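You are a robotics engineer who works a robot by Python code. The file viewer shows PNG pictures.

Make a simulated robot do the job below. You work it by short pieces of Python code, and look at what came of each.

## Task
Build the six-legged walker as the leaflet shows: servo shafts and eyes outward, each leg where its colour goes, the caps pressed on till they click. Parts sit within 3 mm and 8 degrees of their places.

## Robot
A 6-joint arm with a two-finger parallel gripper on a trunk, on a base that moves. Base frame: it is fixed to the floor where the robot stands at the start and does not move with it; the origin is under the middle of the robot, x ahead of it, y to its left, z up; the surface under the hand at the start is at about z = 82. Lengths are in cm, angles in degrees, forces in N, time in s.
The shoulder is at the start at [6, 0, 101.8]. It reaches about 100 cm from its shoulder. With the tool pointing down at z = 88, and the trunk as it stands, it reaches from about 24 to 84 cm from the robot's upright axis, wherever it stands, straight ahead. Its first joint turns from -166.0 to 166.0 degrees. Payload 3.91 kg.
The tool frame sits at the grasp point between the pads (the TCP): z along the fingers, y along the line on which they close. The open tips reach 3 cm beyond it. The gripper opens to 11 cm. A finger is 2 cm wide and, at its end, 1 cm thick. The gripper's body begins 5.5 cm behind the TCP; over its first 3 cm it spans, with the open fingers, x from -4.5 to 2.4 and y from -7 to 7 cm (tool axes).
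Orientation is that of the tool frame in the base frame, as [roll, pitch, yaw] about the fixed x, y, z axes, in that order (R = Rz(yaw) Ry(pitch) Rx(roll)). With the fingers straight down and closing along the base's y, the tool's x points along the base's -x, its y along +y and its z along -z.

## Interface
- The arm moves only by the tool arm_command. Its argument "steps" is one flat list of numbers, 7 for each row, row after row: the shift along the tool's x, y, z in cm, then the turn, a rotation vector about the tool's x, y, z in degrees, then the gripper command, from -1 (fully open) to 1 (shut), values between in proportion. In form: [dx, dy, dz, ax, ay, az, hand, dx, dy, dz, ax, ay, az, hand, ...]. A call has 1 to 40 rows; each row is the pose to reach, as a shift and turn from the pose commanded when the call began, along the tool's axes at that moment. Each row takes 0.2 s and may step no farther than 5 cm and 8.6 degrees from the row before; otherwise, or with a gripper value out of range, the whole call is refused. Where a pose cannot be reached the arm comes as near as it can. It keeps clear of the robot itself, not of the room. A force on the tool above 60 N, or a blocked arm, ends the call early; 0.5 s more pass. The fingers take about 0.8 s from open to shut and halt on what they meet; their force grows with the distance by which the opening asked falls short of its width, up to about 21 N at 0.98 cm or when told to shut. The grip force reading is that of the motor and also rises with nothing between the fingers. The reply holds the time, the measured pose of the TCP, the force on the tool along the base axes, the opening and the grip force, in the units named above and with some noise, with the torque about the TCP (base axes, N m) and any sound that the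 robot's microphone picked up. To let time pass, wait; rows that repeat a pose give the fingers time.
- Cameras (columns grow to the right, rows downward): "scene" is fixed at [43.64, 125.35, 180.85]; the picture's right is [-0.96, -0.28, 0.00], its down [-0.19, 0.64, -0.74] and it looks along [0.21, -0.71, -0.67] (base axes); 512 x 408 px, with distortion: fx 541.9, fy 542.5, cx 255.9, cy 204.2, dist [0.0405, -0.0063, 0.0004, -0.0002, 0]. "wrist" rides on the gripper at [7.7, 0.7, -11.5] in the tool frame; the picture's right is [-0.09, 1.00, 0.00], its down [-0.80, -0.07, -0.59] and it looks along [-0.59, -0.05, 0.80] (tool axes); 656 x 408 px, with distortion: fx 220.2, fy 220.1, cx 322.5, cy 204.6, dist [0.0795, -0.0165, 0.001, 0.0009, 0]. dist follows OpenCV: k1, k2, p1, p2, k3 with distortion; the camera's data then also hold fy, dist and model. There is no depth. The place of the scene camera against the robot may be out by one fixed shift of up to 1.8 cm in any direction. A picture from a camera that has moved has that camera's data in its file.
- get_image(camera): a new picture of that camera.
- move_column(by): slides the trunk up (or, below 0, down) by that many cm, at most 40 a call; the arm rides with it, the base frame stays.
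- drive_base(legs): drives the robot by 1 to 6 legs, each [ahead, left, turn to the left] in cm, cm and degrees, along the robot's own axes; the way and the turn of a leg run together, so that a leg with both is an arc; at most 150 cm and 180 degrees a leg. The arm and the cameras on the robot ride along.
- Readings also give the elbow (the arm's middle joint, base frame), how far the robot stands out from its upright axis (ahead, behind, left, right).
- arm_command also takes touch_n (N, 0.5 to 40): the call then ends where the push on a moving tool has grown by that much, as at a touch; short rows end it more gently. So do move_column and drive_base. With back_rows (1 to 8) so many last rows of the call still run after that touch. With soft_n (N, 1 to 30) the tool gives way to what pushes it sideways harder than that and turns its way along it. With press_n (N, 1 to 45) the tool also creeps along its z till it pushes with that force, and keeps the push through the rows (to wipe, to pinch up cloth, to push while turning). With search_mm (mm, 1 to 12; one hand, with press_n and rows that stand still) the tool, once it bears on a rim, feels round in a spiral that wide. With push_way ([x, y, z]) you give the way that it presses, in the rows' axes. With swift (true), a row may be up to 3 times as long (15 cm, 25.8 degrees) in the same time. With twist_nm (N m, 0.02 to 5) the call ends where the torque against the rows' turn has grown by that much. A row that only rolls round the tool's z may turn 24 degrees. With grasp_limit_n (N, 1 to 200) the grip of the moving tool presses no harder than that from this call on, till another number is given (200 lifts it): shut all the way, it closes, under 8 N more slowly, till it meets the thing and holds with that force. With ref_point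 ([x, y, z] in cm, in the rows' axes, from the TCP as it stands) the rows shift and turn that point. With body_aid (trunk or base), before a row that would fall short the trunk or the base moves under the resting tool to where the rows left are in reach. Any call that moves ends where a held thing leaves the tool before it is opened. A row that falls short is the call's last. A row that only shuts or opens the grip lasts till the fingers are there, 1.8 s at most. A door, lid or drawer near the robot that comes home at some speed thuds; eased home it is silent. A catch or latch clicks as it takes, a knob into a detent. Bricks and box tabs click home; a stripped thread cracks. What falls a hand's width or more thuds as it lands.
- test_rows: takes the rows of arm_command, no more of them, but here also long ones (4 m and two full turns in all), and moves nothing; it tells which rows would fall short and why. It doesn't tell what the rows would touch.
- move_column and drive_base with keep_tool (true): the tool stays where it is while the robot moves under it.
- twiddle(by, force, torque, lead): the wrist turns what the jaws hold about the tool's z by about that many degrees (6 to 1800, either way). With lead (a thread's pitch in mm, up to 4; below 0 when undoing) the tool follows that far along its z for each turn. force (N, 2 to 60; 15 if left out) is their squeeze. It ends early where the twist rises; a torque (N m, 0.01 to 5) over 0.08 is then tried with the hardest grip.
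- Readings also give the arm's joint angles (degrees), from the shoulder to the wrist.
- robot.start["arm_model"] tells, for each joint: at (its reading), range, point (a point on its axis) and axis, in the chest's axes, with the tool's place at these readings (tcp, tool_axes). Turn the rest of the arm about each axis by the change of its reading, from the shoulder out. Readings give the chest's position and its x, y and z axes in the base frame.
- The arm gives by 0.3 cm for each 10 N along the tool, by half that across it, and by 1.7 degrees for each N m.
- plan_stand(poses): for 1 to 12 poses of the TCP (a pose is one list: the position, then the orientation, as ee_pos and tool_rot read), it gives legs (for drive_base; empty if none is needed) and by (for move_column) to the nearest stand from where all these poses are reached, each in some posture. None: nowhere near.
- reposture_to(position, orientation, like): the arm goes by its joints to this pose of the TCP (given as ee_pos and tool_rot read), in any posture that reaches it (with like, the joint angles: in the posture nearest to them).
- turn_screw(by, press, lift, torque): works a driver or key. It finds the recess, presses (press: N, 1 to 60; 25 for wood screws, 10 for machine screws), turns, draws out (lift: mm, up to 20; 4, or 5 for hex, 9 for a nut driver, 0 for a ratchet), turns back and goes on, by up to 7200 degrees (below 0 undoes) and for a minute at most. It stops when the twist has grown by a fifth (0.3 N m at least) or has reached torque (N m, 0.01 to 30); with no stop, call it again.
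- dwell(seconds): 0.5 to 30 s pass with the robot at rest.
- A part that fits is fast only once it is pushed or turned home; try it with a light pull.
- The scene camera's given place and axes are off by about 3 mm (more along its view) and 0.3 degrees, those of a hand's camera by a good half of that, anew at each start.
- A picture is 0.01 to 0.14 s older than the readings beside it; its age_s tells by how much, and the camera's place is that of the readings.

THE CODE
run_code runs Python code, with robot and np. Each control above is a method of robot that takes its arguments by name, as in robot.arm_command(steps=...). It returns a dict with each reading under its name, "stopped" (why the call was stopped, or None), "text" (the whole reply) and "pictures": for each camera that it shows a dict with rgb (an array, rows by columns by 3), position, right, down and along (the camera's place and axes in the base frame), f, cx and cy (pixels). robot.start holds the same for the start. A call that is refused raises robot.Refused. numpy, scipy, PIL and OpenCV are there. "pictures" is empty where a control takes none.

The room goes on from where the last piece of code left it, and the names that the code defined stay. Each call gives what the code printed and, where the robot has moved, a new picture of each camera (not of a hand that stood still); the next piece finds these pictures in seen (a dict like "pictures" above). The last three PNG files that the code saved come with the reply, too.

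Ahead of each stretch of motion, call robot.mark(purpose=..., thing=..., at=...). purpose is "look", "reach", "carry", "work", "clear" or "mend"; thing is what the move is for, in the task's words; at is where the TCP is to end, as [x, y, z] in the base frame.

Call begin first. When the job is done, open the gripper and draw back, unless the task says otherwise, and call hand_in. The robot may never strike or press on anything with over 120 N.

Request:
begin()

```text
The code runs in /workdir/runs/start0.
time_s: 0.0
ee_pos: [45.96, -20.16, 109.72]
tool_rot: [180.0, 0.0, -179.9]
ft_force: [0.3, 0.8, -0.2]
torque: [0.01, -0.02, 0.02]
opening: 11.03
grasp_force: 0.0
joint angles: [18.4, 20.8, 0.0, 83.1, 0.0, 76.1, -18.4]
elbow: [15.86, -3.23, 143.8]
trunk travel left (down, up): [-43.3, 10.7]
robot x, y, heading: [-0.23, -0.15, 0.2]
stands out: [52.8, 28.0, 28.0, 28.0]
chest position: [0.08, 0.01, 101.76]
chest axes: [[1.0, 0.0, -0.0007], [0.0, 1.0, 0.0005], [0.0007, -0.0005, 1.0]]
at 0 s; pictures: scene, wrist
```

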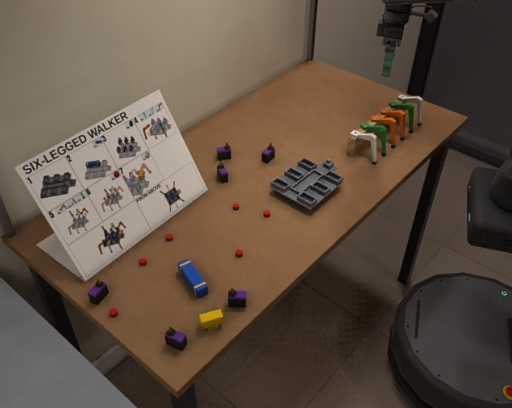

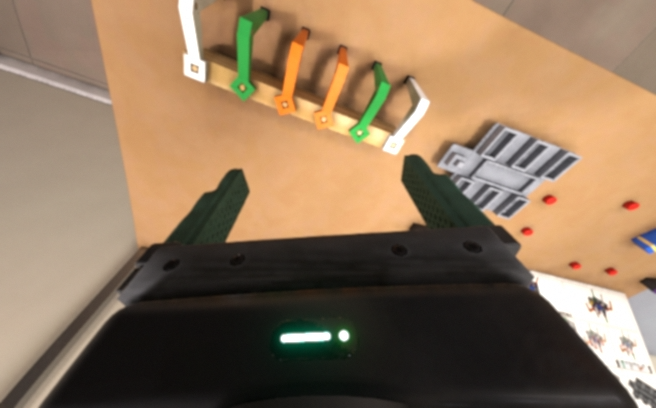

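```python
import cv2, json
from PIL import Image
s=robot.start
print({k:v for k,v in s.items() if k not in('pictures',)})
for c,p in s['pictures'].items():
    print(c,{k:v for k,v in p.items() if k!='rgb'})
im=s['pictures']['scene']['rgb']
def crop(im,x0,y0,x1,y1,k,name):
    c=cv2.resize(np.ascontiguousarray(im[y0:y1,x0:x1]),None,fx=k,fy=k,interpolation=cv2.INTER_CUBIC)
    Image.fromarray(c).save(name)
crop(im,0,80,220,290,5,'a.png')
crop(im,190,80,440,240,5,'b.png')
crop(im,70,190,290,370,5,'c.png')
```

```text
{'stopped': None, 'text': 'time_s: 0.0\nee_pos: [45.96, -20.16, 109.72]\ntool_rot: [180.0, 0.0, -179.9]\nft_force: [0.3, 0.8, -0.2]\ntorque: [0.01, -0.02, 0.02]\nopening: 11.03\ngrasp_force: 0.0\njoint angles: [18.4, 20.8, 0.0, 83.1, 0.0, 76.1, -18.4]\nelbow: [15.86, -3.23, 143.8]\ntrunk travel left (down, up): [-43.3, 10.7]\nrobot x, y, heading: [-0.23, -0.15, 0.2]\nstands out: [52.8, 28.0, 28.0, 28.0]\nchest position: [0.08, 0.01, 101.76]\nchest axes: [[1.0, 0.0, -0.0007], [0.0, 1.0, 0.0005], [0.0007, -0.0005, 1.0]]', 'time_s': 0.0, 'ee_pos': [45.96, -20.16, 109.72], 'tool_rot': [180.0, 0.0, -179.9], 'ft_force': [0.3, 0.8, -0.2], 'torque': [0.01, -0.02, 0.02], 'opening': 11.03, 'grasp_force': 0.0, 'joint angles': [18.4, 20.8, 0.0, 83.1, 0.0, 76.1, -18.4], 'elbow': [15.86, -3.23, 143.8], 'trunk travel left (down, up)': [-43.3, 10.7], 'robot x, y, heading': [-0.23, -0.15, 0.2], 'stands out': [52.8, 28.0, 28.0, 28.0], 'chest position': [0.08, 0.01, 101.76], 'chest axes': [[1.0, 0.0, -0.0007], [0.0, 1.0, 0.0005], [0.0007, -0.0005, 1.0]], 'arm_model': {'at': [18.39, 20.77, 0.0, 83.14, 0.0, 76.09, -18.39], 'range': [[-164.0, 164.0], [-84.0, 118.0], [0.0, 0.0], [2.0, 152.0], [-164.0, 164.0], [-115.0, 115.0], [-172.0, 172.0]], 'point': [[5.94, 0.04, -17.98], [5.93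, 0.05, 0.02], [10.26, -1.39, 12.08], [15.93, -3.27, 42.0], [25.41, -6.42, 34.39], [45.91, -20.1, 28.52], [45.91, -20.1, 21.52]], 'axis': [[0.0007, -0.0005, -1.0], [0.3155, 0.9489, -0.0002], [0.0, 0.0, 0.0], [0.3155, 0.9489, -0.0002], [0.9212, -0.3064, -0.2396], [0.3155, 0.9489, -0.0003], [0.0007, -0.0005, -1.0]], 'slides': [False, False, False, False, False, False, False], 'tcp': [45.92, -20.11, 8.02], 'tool_axes': [[-1.0, 0.0, -0.0007], [0.0, 1.0, -0.0005], [0.0007, -0.0005, -1.0]]}}
scene {'position': array([ 43.64, 125.35, 180.85]), 'right': array([-0.9592, -0.2827,  0.    ]), 'down': array([-0.1894,  0.6426, -0.7424]), 'along': array([ 0.2099, -0.7122, -0.6699]), 'f': 541.9, 'cx': 255.9, 'cy': 204.2, 'fy': 542.5, 'dist': array([ 0.0405, -0.0063,  0.0004, -0.0002,  0.    ]), 'model': 'radial', 'age_s': 0.049}
wrist {'position': array([ 38.32, -19.47, 121.38]), 'right': array([ 8.88e-02,  9.96e-01, -2.00e-04]), 'down': array([ 0.8007, -0.0713,  0.5948]), 'along': array([ 0.5924, -0.053 , -0.8039]), 'f': 220.2, 'cx': 322.5, 'cy': 204.6, 'fy': 220.1, 'dist': array([ 0.0795, -0.0165,  0.001 ,  0.0009,  0.    ]), 'model': 'radial', 'age_s': 0.055}
at 0 s; pictures: a.png, b.png, c.png
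```

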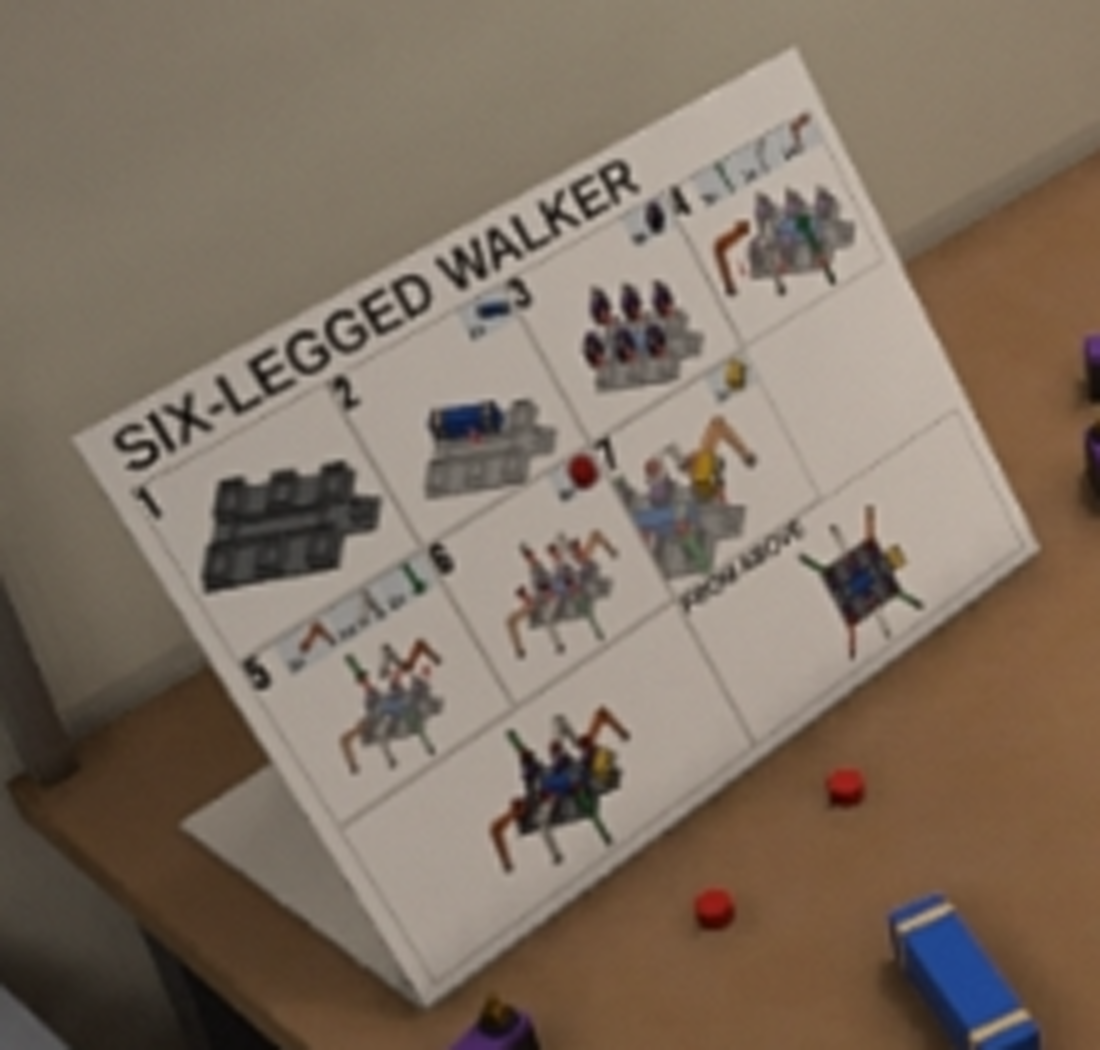

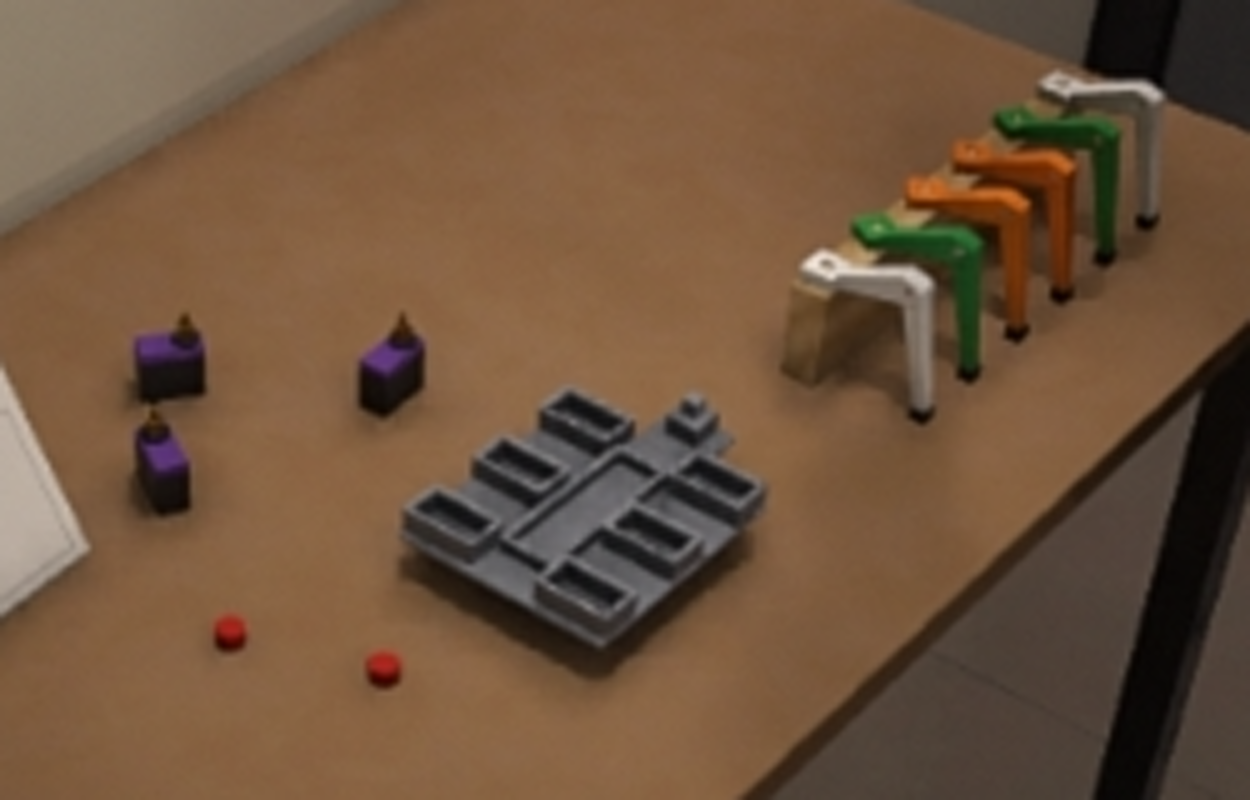

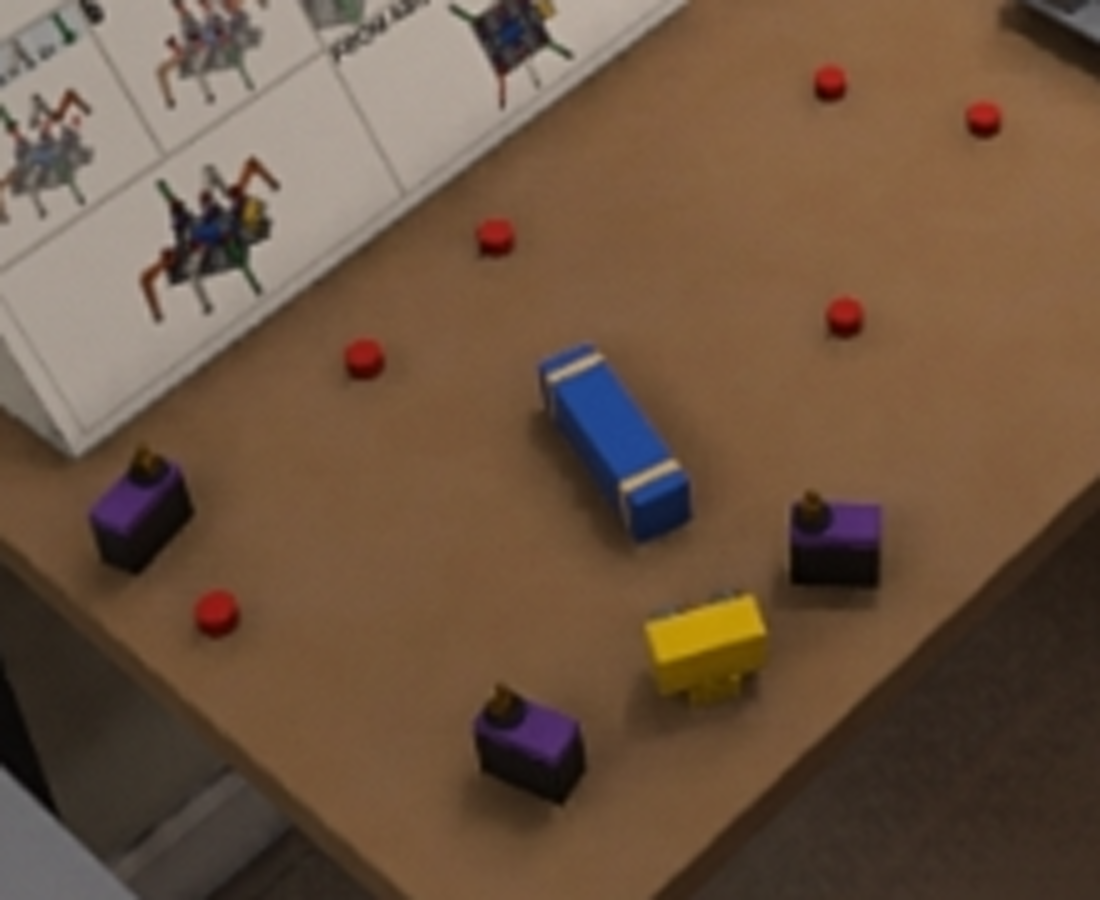

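```python
from scipy.spatial.transform import Rotation as Rot
def grab(cam,n=6):
    ps=[robot.get_image(camera=cam) for i in range(n)]
    P=[p['pictures'][cam] for p in ps]
    d=dict(P[0]); d['rgb']=np.mean([p['rgb'].astype(np.float32) for p in P],0).round().astype(np.uint8)
    for k in('position','right','down','along'): d[k]=np.mean([p[k] for p in P],0)
    d['ee']=np.mean([p['ee_pos'] for p in ps],0) if 'ee_pos' in ps[0] else None
    d['rot']=ps[0].get('tool_rot')
    return d
def KK(p): return np.array([[p['f'],0,p['cx']],[0,p['fy'],p['cy']],[0,0,1]])
def RR(p):
    R=np.array([p['right'],p['down'],p['along']]); u,s,vt=np.linalg.svd(R); return u@vt
def ray(p,uv):
    n=cv2.undistortPointsIter(np.array(uv,float).reshape(-1,1,2),KK(p),np.array(p['dist'],float),None,None,(3,100,1e-9)).reshape(-1,2)
    d=np.c_[n,np.ones(len(n))]@RR(p)
    return d/np.linalg.norm(d,axis=1)[:,None]
def onz(p,uv,z):
    d=ray(p,uv); t=(z-p['position'][2])/d[:,2]
    return (p['position']+d*t[:,None]).squeeze()
def proj(p,X):
    X=np.array(X,float).reshape(-1,3)
    c=(X-p['position'])@RR(p).T
    uv,_=cv2.projectPoints(c,np.zeros(3),np.zeros(3),KK(p),np.array(p['dist'],float))
    return uv.reshape(-1,2).squeeze()
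def tri(obs):
    A=np.zeros((3,3));b=np.zeros(3)
    for p,uv in obs:
        d=ray(p,uv)[0];M=np.eye(3)-np.outer(d,d);A+=M;b+=M@p['position']
    X=np.linalg.solve(A,b)
    return X,[np.round(proj(p,X)-uv,1) for p,uv in obs]
np.set_printoptions(precision=2,suppress=True,linewidth=160)
t0=robot.get_image(camera='scene'); print(t0['text'])
S0=grab('scene',8); W0=grab('wrist',8)
for n,uv,z in [('bat',(193,274),84.4),('head',(211,317),86),('sv1',(98,289),84.7),('sv2',(176,336),84.7),('sv3',(237,294),84.7),('sv4',(224,150),84.7),('sv5',(222,171),84.7),('sv6',(268,152),84.7),
 ('c1',(113,312),82.7),('c2',(143,261),82.7),('c3',(169,237),82.7),('c4',(239,253),82.7),('c5',(236,206),82.7),('c6',(266.5,213.5),82.7),('frame',(306,182),84),('post',(329,160),86),('leg1',(355,133),88),('leg6',(402,97),88),('lf1',(85,281),82),('lf2',(207,190),82),('tab',(178,393),82),('tab',(467,118),82),('tab',(313,60),82),('tab',(3,237),82)]:
    print(n,onz(S0,uv,z))
crop(W0['rgb'],160,0,460,170,4,'a.png')
crop(W0['rgb'],420,100,656,408,4,'b.png')
# rectify leaflet
src=np.float32([[14.5,167.5],[159,89.5],[207.5,189.5],[85,281]])
H=cv2.getPerspectiveTransform(src,np.float32([[0,0],[1400,0],[1400,1000],[0,1000]]))
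Image.fromarray(cv2.warpPerspective(S0['rgb'],H,(1400,1000),flags=cv2.INTER_LANCZOS4)).save('c.png')
```

```text
taken
bat [81.04 50.13 84.4 ]
head [72.41 61.4  86.  ]
sv1 [99.79 60.44 84.7 ]
sv2 [78.15 67.06 84.7 ]
sv3 [69.35 53.04 84.7 ]
sv4 [89.67  2.74 84.7 ]
sv5 [86.98 12.37 84.7 ]
sv6 [76.85 -0.   84.7 ]
c1 [94.62 63.96 82.7 ]
c2 [94.78 48.36 82.7 ]
c3 [91.99 39.1  82.7 ]
c4 [73.32 39.34 82.7 ]
c5 [79.33 23.22 82.7 ]
c6 [70.65 23.74 82.7 ]
frame [63.17  9.57 84.  ]
post [58.58  0.45 86.  ]
leg1 [ 53.3  -12.14  88.  ]
leg6 [ 41.8  -36.77  88.  ]
lf1 [105.44  57.33  82.  ]
lf2 [89.44 18.45 82.  ]
tab [73.66 77.41 82.  ]
tab [ 20.13 -39.75  82.  ]
tab [ 76.92 -65.23  82.  ]
tab [132.52  50.22  82.  ]
at 0 s; pictures: a.png, b.png, c.png
```

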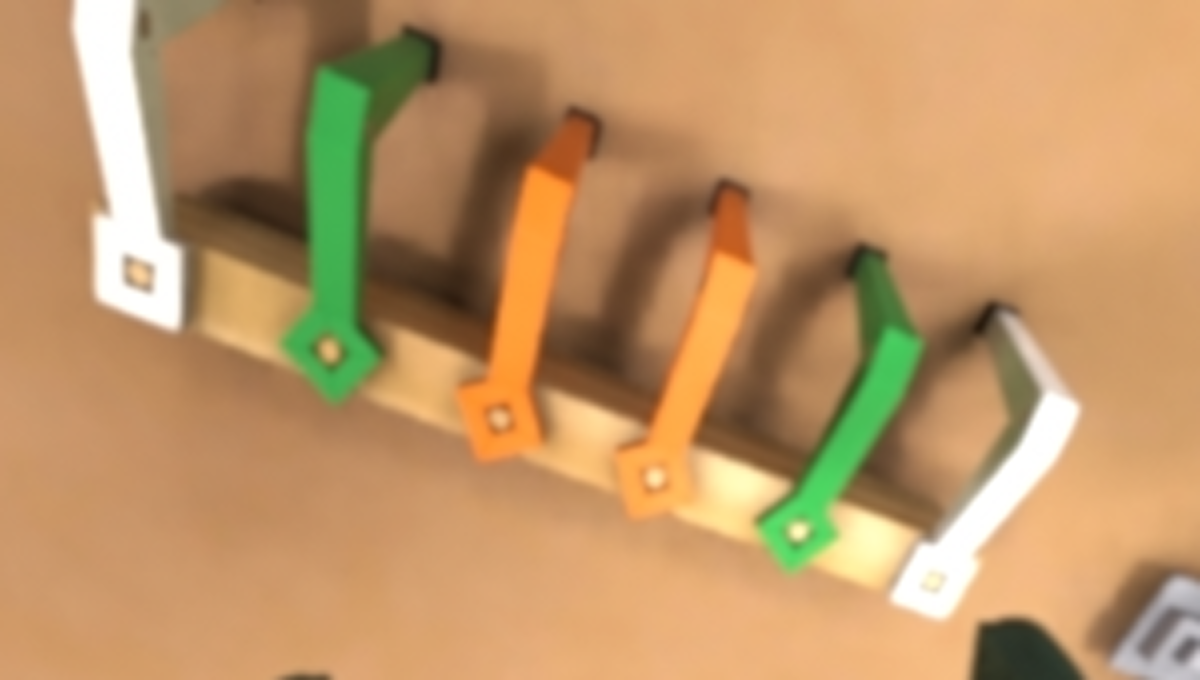

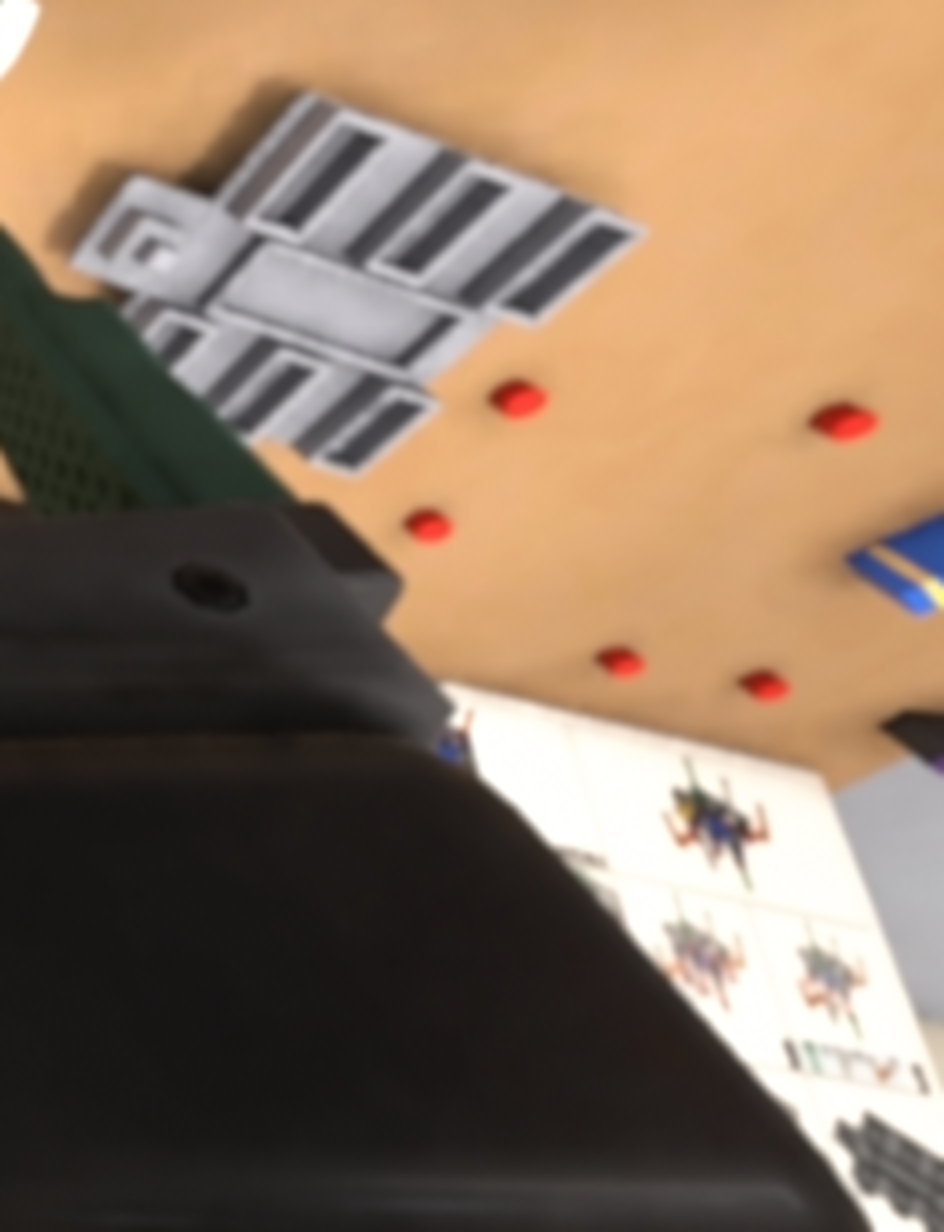

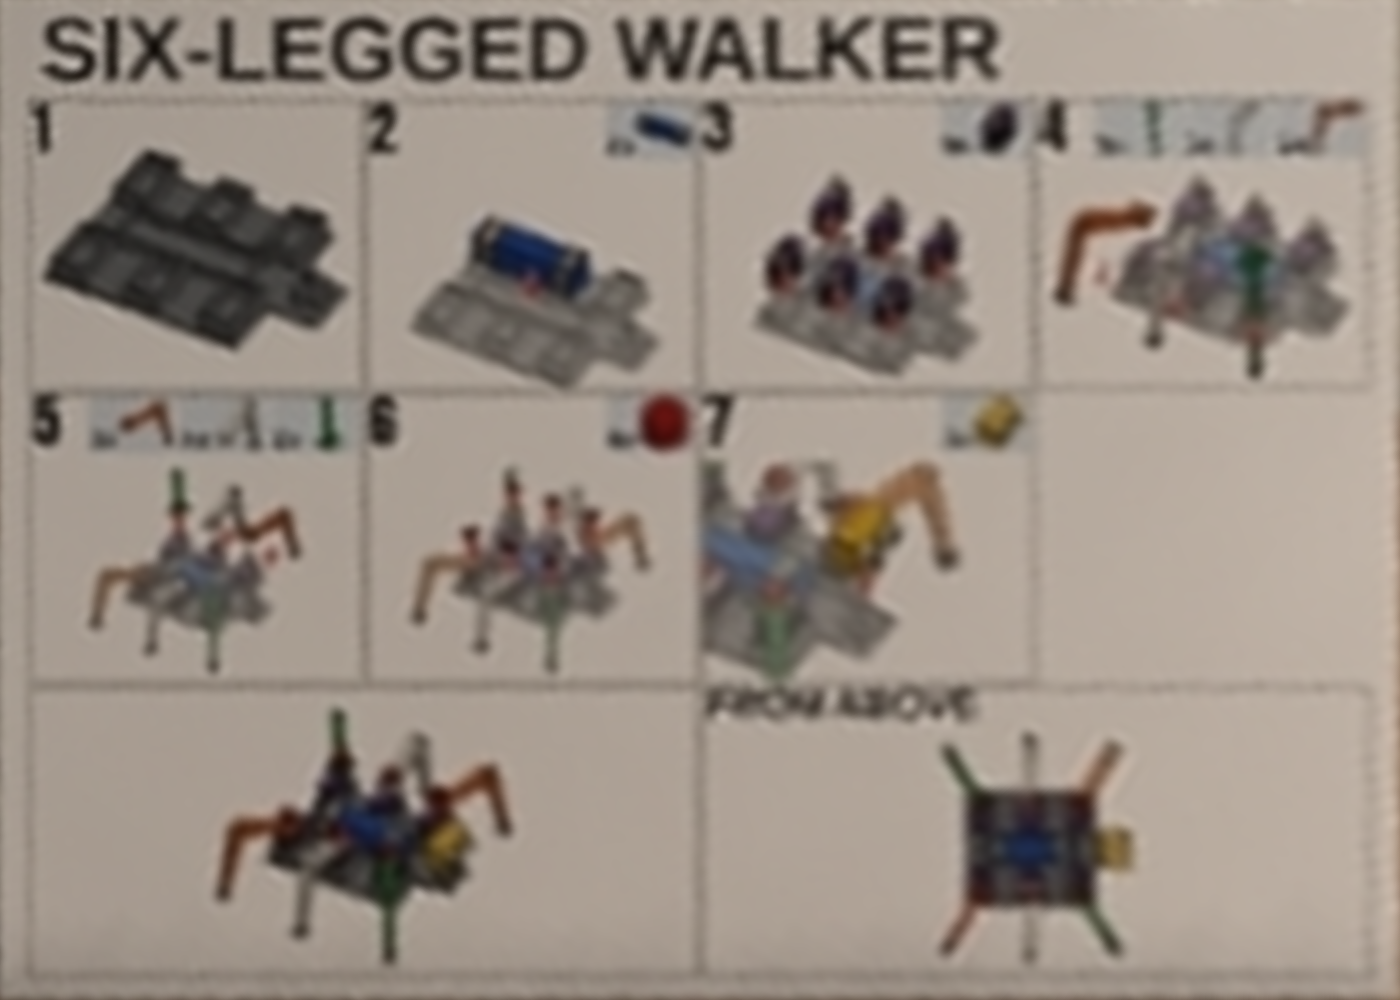

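```python
ps=[robot.get_image(camera='wrist') for i in range(8)]
print(ps[0].keys())
print(np.array([p['pictures']['wrist']['position'] for p in ps]))
print(np.array([p['pictures']['wrist']['along'] for p in ps])*100)
print('edge',onz(W0,[(474,0),(656,92),(92,0),(137,243)],82))
for n,a,b in [('c6',(266.5,213.5),(420+519/4,100+399/4)),('c5',(236,206),(420+428/4,100+526/4)),('c4',(239,253),(420+845/4,100+421/4)),('c3',(169,237),(420+621/4,100+661/4)),('leg1',(190+826/5,80+265/5),(160+933/4,580/4)),('leg6',(190+1060/5,80+84/5),(160+139/4,273/4))]:
    print(n,tri([(S0,a),(W0,b)]))
print(robot.plan_stand(poses=[[99.8,60.4,87,180,0,180],[41,-36,90,180,0,155],[63,9,89,180,0,155],[78,67,87,180,0,180],[89.7,2.7,87,180,0,180]])['text'])
```

```text
dict_keys(['stopped', 'text', 'taken', 'pictures'])
[[ 38.32 -19.47 121.38]
 [ 38.32 -19.47 121.38]
 [ 38.32 -19.47 121.38]
 [ 38.32 -19.47 121.38]
 [ 38.32 -19.47 121.38]
 [ 38.32 -19.47 121.38]
 [ 38.32 -19.47 121.38]
 [ 38.32 -19.47 121.38]]
[[ 59.24  -5.3  -80.39]
 [ 59.24  -5.3  -80.39]
 [ 59.24  -5.3  -80.39]
 [ 59.24  -5.3  -80.39]
 [ 59.24  -5.3  -80.39]
 [ 59.24  -5.3  -80.39]
 [ 59.24  -5.3  -80.39]
 [ 59.24  -5.3  -80.39]]
edge [[ 36.91  -0.14  82.  ]
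 [ 50.67  29.81  82.  ]
 [ 32.88 -48.08  82.  ]
 [ 74.86 -67.98  82.  ]]
c6 (array([70.21, 24.04, 82.68]), [array([1.3, 1.1]), array([-0.7,  2.2])])
c5 (array([78.94, 23.54, 82.71]), [array([1., 1.]), array([-0.4,  1.6])])
c4 (array([72.84, 39.7 , 82.81]), [array([1.4, 1.1]), array([-0.8,  2.1])])
c3 (array([91.6 , 39.44, 82.79]), [array([0.8, 1. ]), array([-0.2,  1.3])])
leg1 (array([ 52.56, -10.08,  89.14]), [array([1.7, 1.1]), array([-0.7,  4.1])])
leg6 (array([ 41.02, -35.51,  88.69]), [array([2.5, 0.6]), array([2.4, 7.8])])
legs: [[45.0, 22.5, 0.0]]
by: -10.0
at 0 s; pictures: scene, wrist
```

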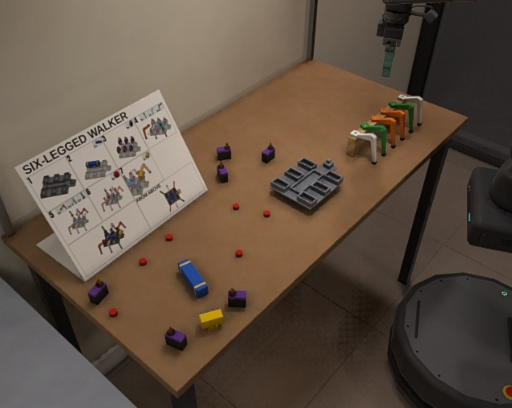

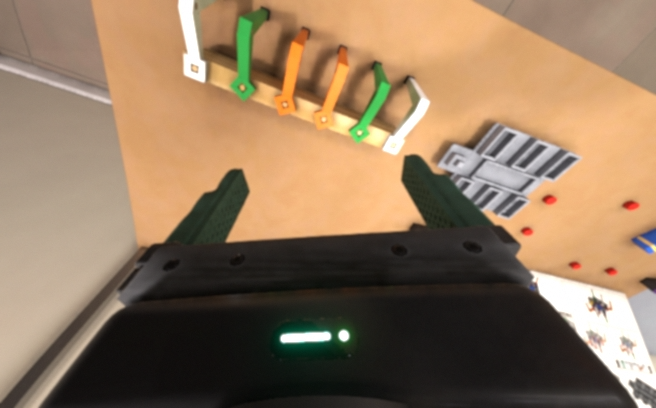

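```python
TH=np.radians(-24.5); NV=np.array([np.cos(TH),np.sin(TH),0]); TV=np.array([-np.sin(TH),np.cos(TH),0])
def nt(n,t,z): return n*NV+t*TV+np.array([0,0,z])
def tont(X): X=np.array(X); return np.stack([X@NV,X@TV,X[...,2]],-1)
tg=nt(3,46,0)[:2]; h=TH/2
al=np.array([[np.cos(h),np.sin(h)],[-np.sin(h),np.cos(h)]])@tg/(np.sin(h)/h)
print(tg,al)
robot.mark(purpose='reach',thing='battery',at=list(nt(49,26,109.7)))
r=robot.drive_base(legs=[[float(al[0]),float(al[1]),-24.5]])
print(r['text'])
W1=grab('wrist',6); print({k:v for k,v in W1.items() if k!='rgb'})
crop(W1['rgb'],250,30,560,250,4,'a.png')
```

```text
[21.81 40.61] [12.79 44.66]
time_s: 2.9
ee_pos: [55.39, 3.07, 109.78]
tool_rot: [-180.0, 0.0, 155.5]
ft_force: [0.1, -0.5, -0.5]
torque: [-0.01, -0.01, 0.02]
opening: 11.03
grasp_force: 0.0
joint angles: [18.3, 20.8, 0.0, 83.1, 0.0, 76.1, -18.3]
elbow: [35.08, 31.22, 143.84]
trunk travel left (down, up): [-43.3, 10.7]
robot x, y, heading: [22.14, 40.63, -24.5]
stands out: [52.8, 28.0, 28.0, 28.0]
chest position: [21.9, 40.36, 101.87]
chest axes: [[0.9101, -0.4145, -0.0006], [0.4145, 0.9101, 0.0008], [0.0003, -0.001, 1.0]]
{'position': array([ 48.74,   6.91, 121.35]), 'right': array([0.49, 0.87, 0.  ]), 'down': array([ 0.7 , -0.4 ,  0.59]), 'along': array([ 0.52, -0.29, -0.8 ]), 'f': 220.2, 'cx': 322.5, 'cy': 204.6, 'fy': 220.1, 'dist': array([ 0.08, -0.02,  0.  ,  0.  ,  0.  ]), 'model': 'radial', 'age_s': 0.03, 'ee': None, 'rot': None}
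at 3 s; pictures: scene, wrist, a.png
```

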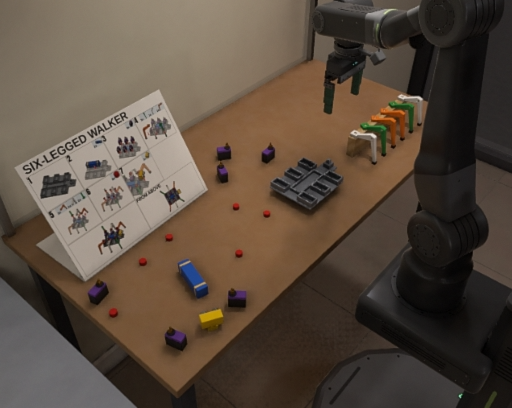

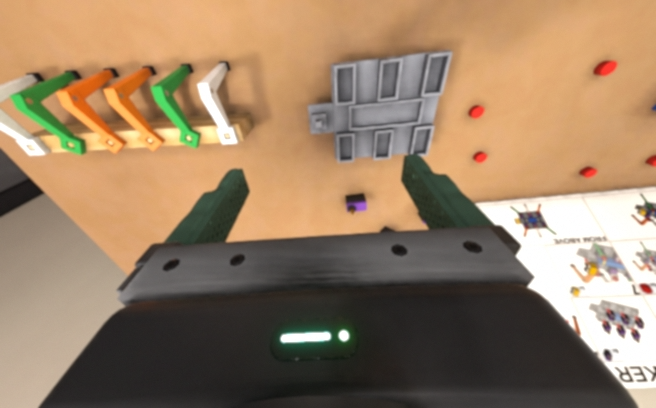

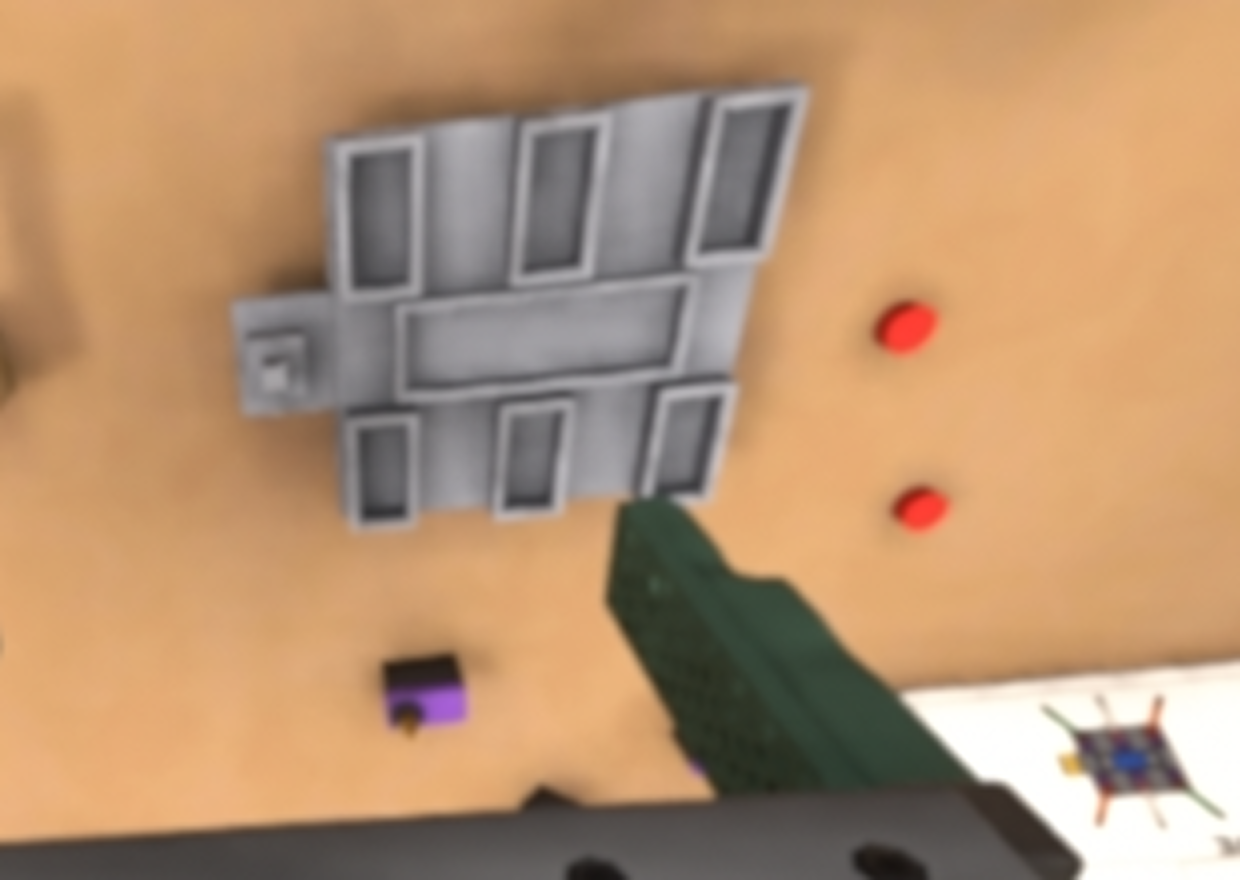

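```python
RT=np.array([NV,TV,[0,0,1]])  # base->table
def T_(p):
    q=dict(p)
    for k in('position','right','down','along'): q[k]=RT@np.array(p[k])
    return q
S0t,W0t,W1t=T_(S0),T_(W0),T_(W1)
def ortho(p,c,half,z,k=40,grid=1.0,name=None,gamma=1.0):
    # top view: up = +n, left = +t
    hn,ht=(half,half) if np.isscalar(half) else half
    H=int(2*hn*k);Wd=int(2*ht*k)
    rr,cc=np.mgrid[0:H,0:Wd]
    n=c[0]+hn-(rr+.5)/k; t=c[1]+ht-(cc+.5)/k
    X=np.stack([n,t,np.full_like(n,z)],-1).reshape(-1,3)
    q=(X-p['position'])@RR(p).T; x=q[:,0]/q[:,2];y=q[:,1]/q[:,2]
    k1,k2,p1,p2,k3=p['dist'];r2=x*x+y*y;f=1+k1*r2+k2*r2*r2
    u=p['f']*(x*f+2*p1*x*y+p2*(r2+2*x*x))+p['cx'];v=p['fy']*(y*f+p1*(r2+2*y*y)+2*p2*x*y)+p['cy']
    u[(q[:,2]<=0)|(r2>4)]=-100
    im=cv2.remap(p['rgb'],u.reshape(H,Wd).astype(np.float32),v.reshape(H,Wd).astype(np.float32),cv2.INTER_CUBIC)
    if gamma!=1: im=(255*(im/255.)**gamma).astype(np.uint8)
    if grid:
        ov=im.copy()
        for a in np.arange(np.ceil((c[0]-hn)/grid)*grid,c[0]+hn,grid):
            y=int((c[0]+hn-a)*k);cv2.line(ov,(0,y),(Wd,y),(0,255,255),1);cv2.putText(im,'%g'%a,(0,y),0,.4,(255,255,0),1)
        for a in np.arange(np.ceil((c[1]-ht)/grid)*grid,c[1]+ht,grid):
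            x=int((c[1]+ht-a)*k);cv2.line(ov,(x,0),(x,H),(0,255,255),1);cv2.putText(im,'%g'%a,(x,12),0,.4,(255,255,0),1)
        im=cv2.addWeighted(im,.8,ov,.2,0)
    if name: Image.fromarray(im).save(name)
    return im
f0=lambda x,y:(420+(x+.5)/4-.5,100+(y+.5)/4-.5)
f1=lambda x,y:(250+(x+.5)/4-.5,30+(y+.5)/4-.5)
for n,a,b in [('c6',f0(519,399),f1(907,327)),('c5',f0(428,526),f1(921,509)),('rimRL',f0(648,232),f1(807,85)),('rimRLin',f0(535,323),f1(765,260)),('rimRRin',f0(440,404),f1(736,382)),('post',f0(160,260),f1(275,378)),('nose1',f0(135,175),f1(232,300)),('nose2',f0(71,266),f1(243,415))]:
    print(n,tri([(W0t,a),(W1t,b)]))
ortho(W1t,(53.5,33),(9,11),85,50,name='a.png')
ortho(S0t,(55,85),(16,16),84.7,35,2,name='b.png')
ortho(W1t,(50,-2),(9,18),88.5,35,name='c.png');
```

```text
c6 (array([53.4 , 50.25, 82.87]), [array([-0.1,  0.2]), array([ 0. , -0.2])])
c5 (array([61.54, 53.43, 82.88]), [array([-0. ,  0.1]), array([-0. , -0.1])])
rimRL (array([44.64, 42.49, 86.59]), [array([ 0.3, -0.3]), array([-0.1,  0.5])])
rimRLin (array([49.33, 42.46, 86.5 ]), [array([-0.6,  0.8]), array([ 0.1, -1.2])])
rimRRin (array([53.68, 42.49, 86.44]), [array([ 0.1, -0.2]), array([-0. ,  0.3])])
post (array([51.41, 25.05, 87.46]), [array([-0.1,  0.1]), array([-0. , -0.2])])
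nose1 (array([49.21, 23.58, 84.74]), [array([-0.1,  0.1]), array([-0. , -0.2])])
nose2 (array([53.44, 23.5 , 85.13]), [array([-0. ,  0.1]), array([-0. , -0.1])])
at 3 s; pictures: a.png, b.png, c.png
```

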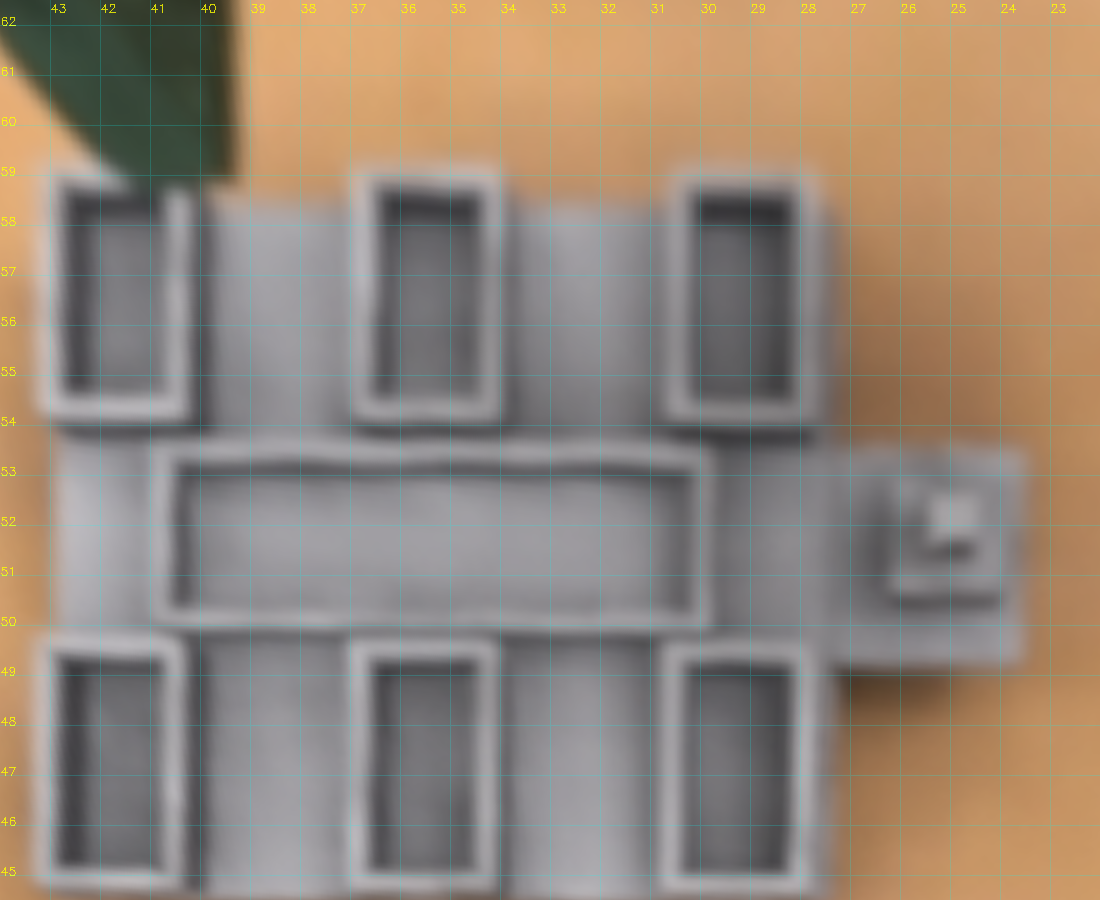

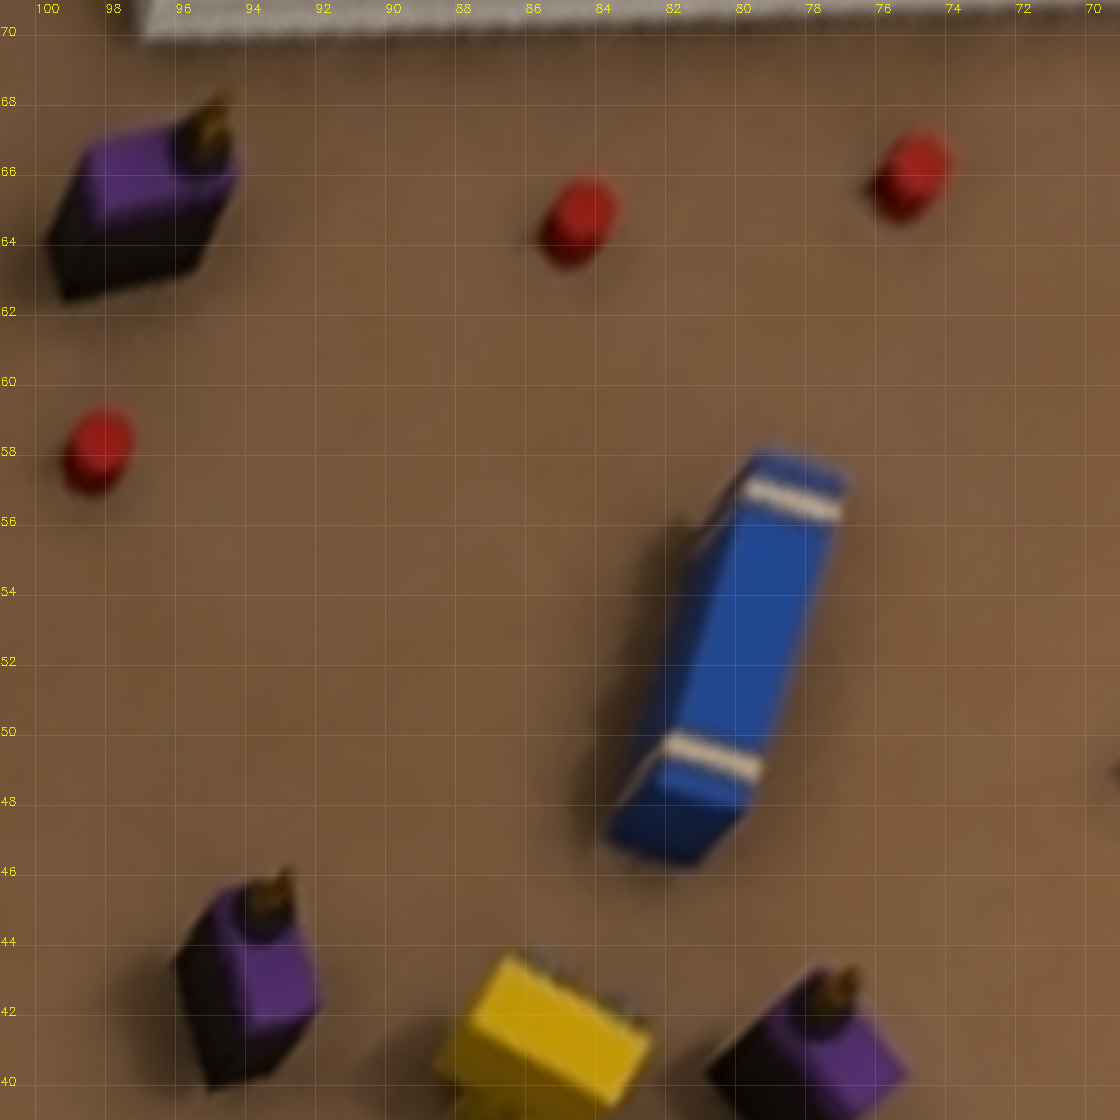

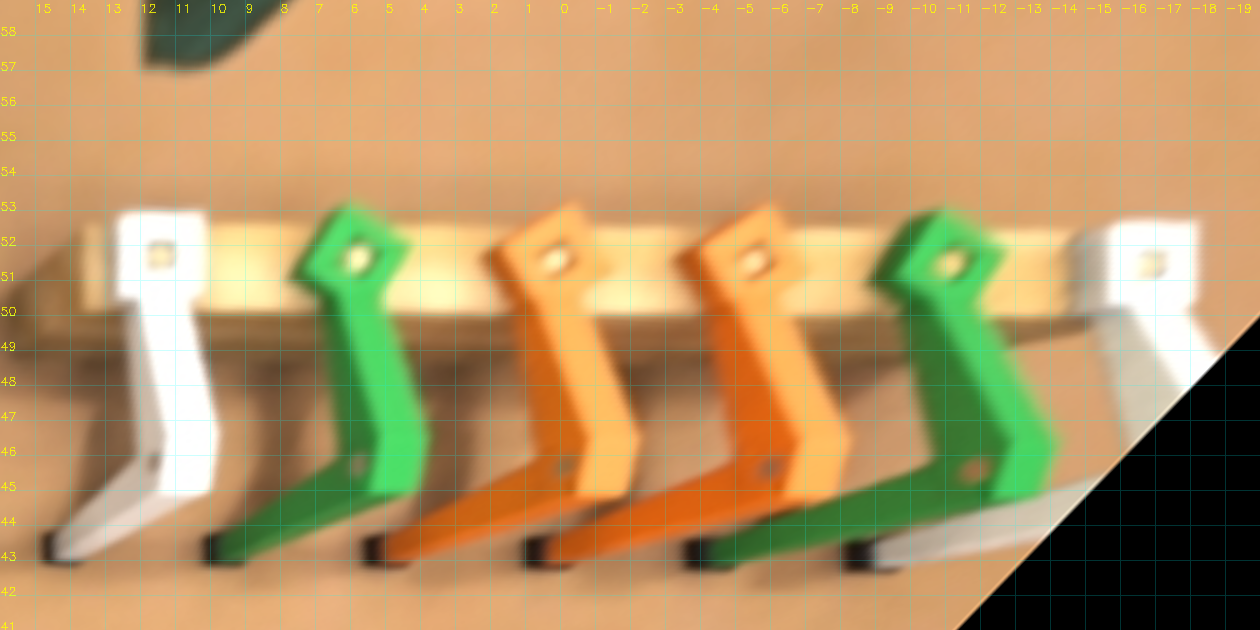

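```python
R0=np.diag([-1.,1,-1])
def Rpsi(psi): return Rot.from_euler('z',psi,degrees=True).as_matrix()@R0
def meas(r):
    return RT@np.array(r['ee_pos']), RT@Rot.from_euler('xyz',r['tool_rot'],degrees=True).as_matrix()
def psi_of(R): return np.degrees(np.arctan2(-R[1,0]-R[0,1],-R[0,0]+R[1,1]))
def g_of(w): return float(np.clip(1-w/5.5,-1,1))
class St: pass
C=St(); C.p,_R=meas(r); C.psi=0.0; C.w=11.0
LOG=[]
def B(p): return [float(x) for x in RT.T@np.array(p[:3],float)]
def mark(pu,th,p): robot.mark(purpose=pu,thing=th,at=B(p))
def path(wps,v=4.2,wv=7.5,rad=4.0,acc=1.4):
    # wps: (n,t,z,psi,opening); rounded corners, eased ends
    P=np.array([[*C.p,C.psi,C.w]]+[list(w) for w in wps],float)
    sc=np.array([1,1,1,v/wv])
    def L(a,b): d=(b-a)[:4]*sc; return max(np.linalg.norm(d[:3]),abs(d[3]),1e-6)
    pts=[P[0]]
    for i in range(1,len(P)-1):
        la,lb=L(P[i-1],P[i]),L(P[i],P[i+1])
        ra=min(rad,la*(0.5 if i>1 else 0.7)); rb=min(rad*1.5,lb*(0.5 if i<len(P)-2 else 0.7))
        a=P[i]+(P[i-1]-P[i])*ra/la; b=P[i]+(P[i+1]-P[i])*rb/lb
        for s in np.linspace(0,1,15): pts.append((1-s)**2*a+2*s*(1-s)*P[i]+s*s*b)
    pts.append(P[-1]); pts=np.array(pts)
    s=np.r_[0,np.cumsum([L(a,b) for a,b in zip(pts[:-1],pts[1:])])]; D=s[-1]
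    vp=min(v,np.sqrt(D*acc)); ta=vp/acc; T=D/vp+ta; N=max(1,int(np.ceil(T)))
    tt=np.arange(1,N+1)*T/N
    ss=np.where(tt<ta,.5*acc*tt**2,np.where(tt>T-ta,D-.5*acc*(T-tt)**2,vp*(tt-ta/2)))
    return np.stack([np.interp(ss,s,pts[:,k]) for k in range(5)],1)
def rows_of(Q):
    Rc=Rpsi(C.psi); out=[]
    for q in Q:
        out+=[float(x) for x in Rc.T@(q[:3]-C.p)]+[0.,0.,float(-(q[3]-C.psi)),g_of(q[4])]
    return out
def rep(r):
    p,R=meas(r)
    print('t=%.1f'%r['time_s'],'tcp',p,'psi %.1f'%psi_of(R),'tilt',np.degrees(R[:2,2]),'F',RT@np.array(r['ft_force']),'Tq',RT@np.array(r['torque']),'open',r['opening'],'gf',r['grasp_force'],'stop',r['stopped'])
    known=('time_s','ee_pos','tool_rot','ft_force','torque','opening','grasp_force','joint angles','elbow','trunk travel','robot x','stands out','chest')
    for l in r['text'].split('\n'):
        if not l.startswith(known): print('   >>',l)
def run(Q,**kw):
    Q=np.array(Q,float)
    r=robot.arm_command(steps=rows_of(Q),**kw); LOG.append(r); rep(r)
    C.w=Q[-1][4]
    if r['stopped'] or 'press_n' in kw or 'soft_n' in kw:
        C.p,R=meas(r); 
        if abs((psi_of(R)-Q[-1][3]+180)%360-180)>0.6: C.psi=psi_of(R)
        else: C.psi=Q[-1][3]
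    else: C.p=Q[-1][:3].copy(); C.psi=Q[-1][3]
    return r
def go(wps,v=4.2,rad=4.0,acc=1.4,**kw): return run(path(wps,v=v,rad=rad,acc=acc),**kw)
PICS={}
def look(name,n=4):
    p=T_(grab('wrist',n)); p['cmd']=(C.p.copy(),C.psi); p['meas']=meas(LOG[-1]); p['open']=LOG[-1]['opening']; PICS[name]=p; return p
print(C.p,psi_of(_R))
Q=path([(53,79.7,92.5,-17,5.5)]); print(len(Q)); print(robot.test_rows(steps=rows_of(Q))['text'])
mark('reach','battery',(53,79.7,92.5))
r=run(Q); print(r['pictures'].keys())
W=look('bat')
ortho(W,(53,82),(13,16),84.4,38,name='a.png');
```

```text
[ 49.13  25.76 109.78] -7.52182705151884e-15
17
every row is in reach
t=7.6 tcp [52.91 79.74 92.43] psi -17.2 tilt [ 0.04 -0.22] F [0.27 0.12 0.2 ] Tq [ 0.01  0.02 -0.03] open 5.54 gf 0.2 stop None
   >> joints allow a turn about the tool's z of: [110.0, -230.0]
dict_keys([])
at 8 s; pictures: scene, wrist, a.png
```

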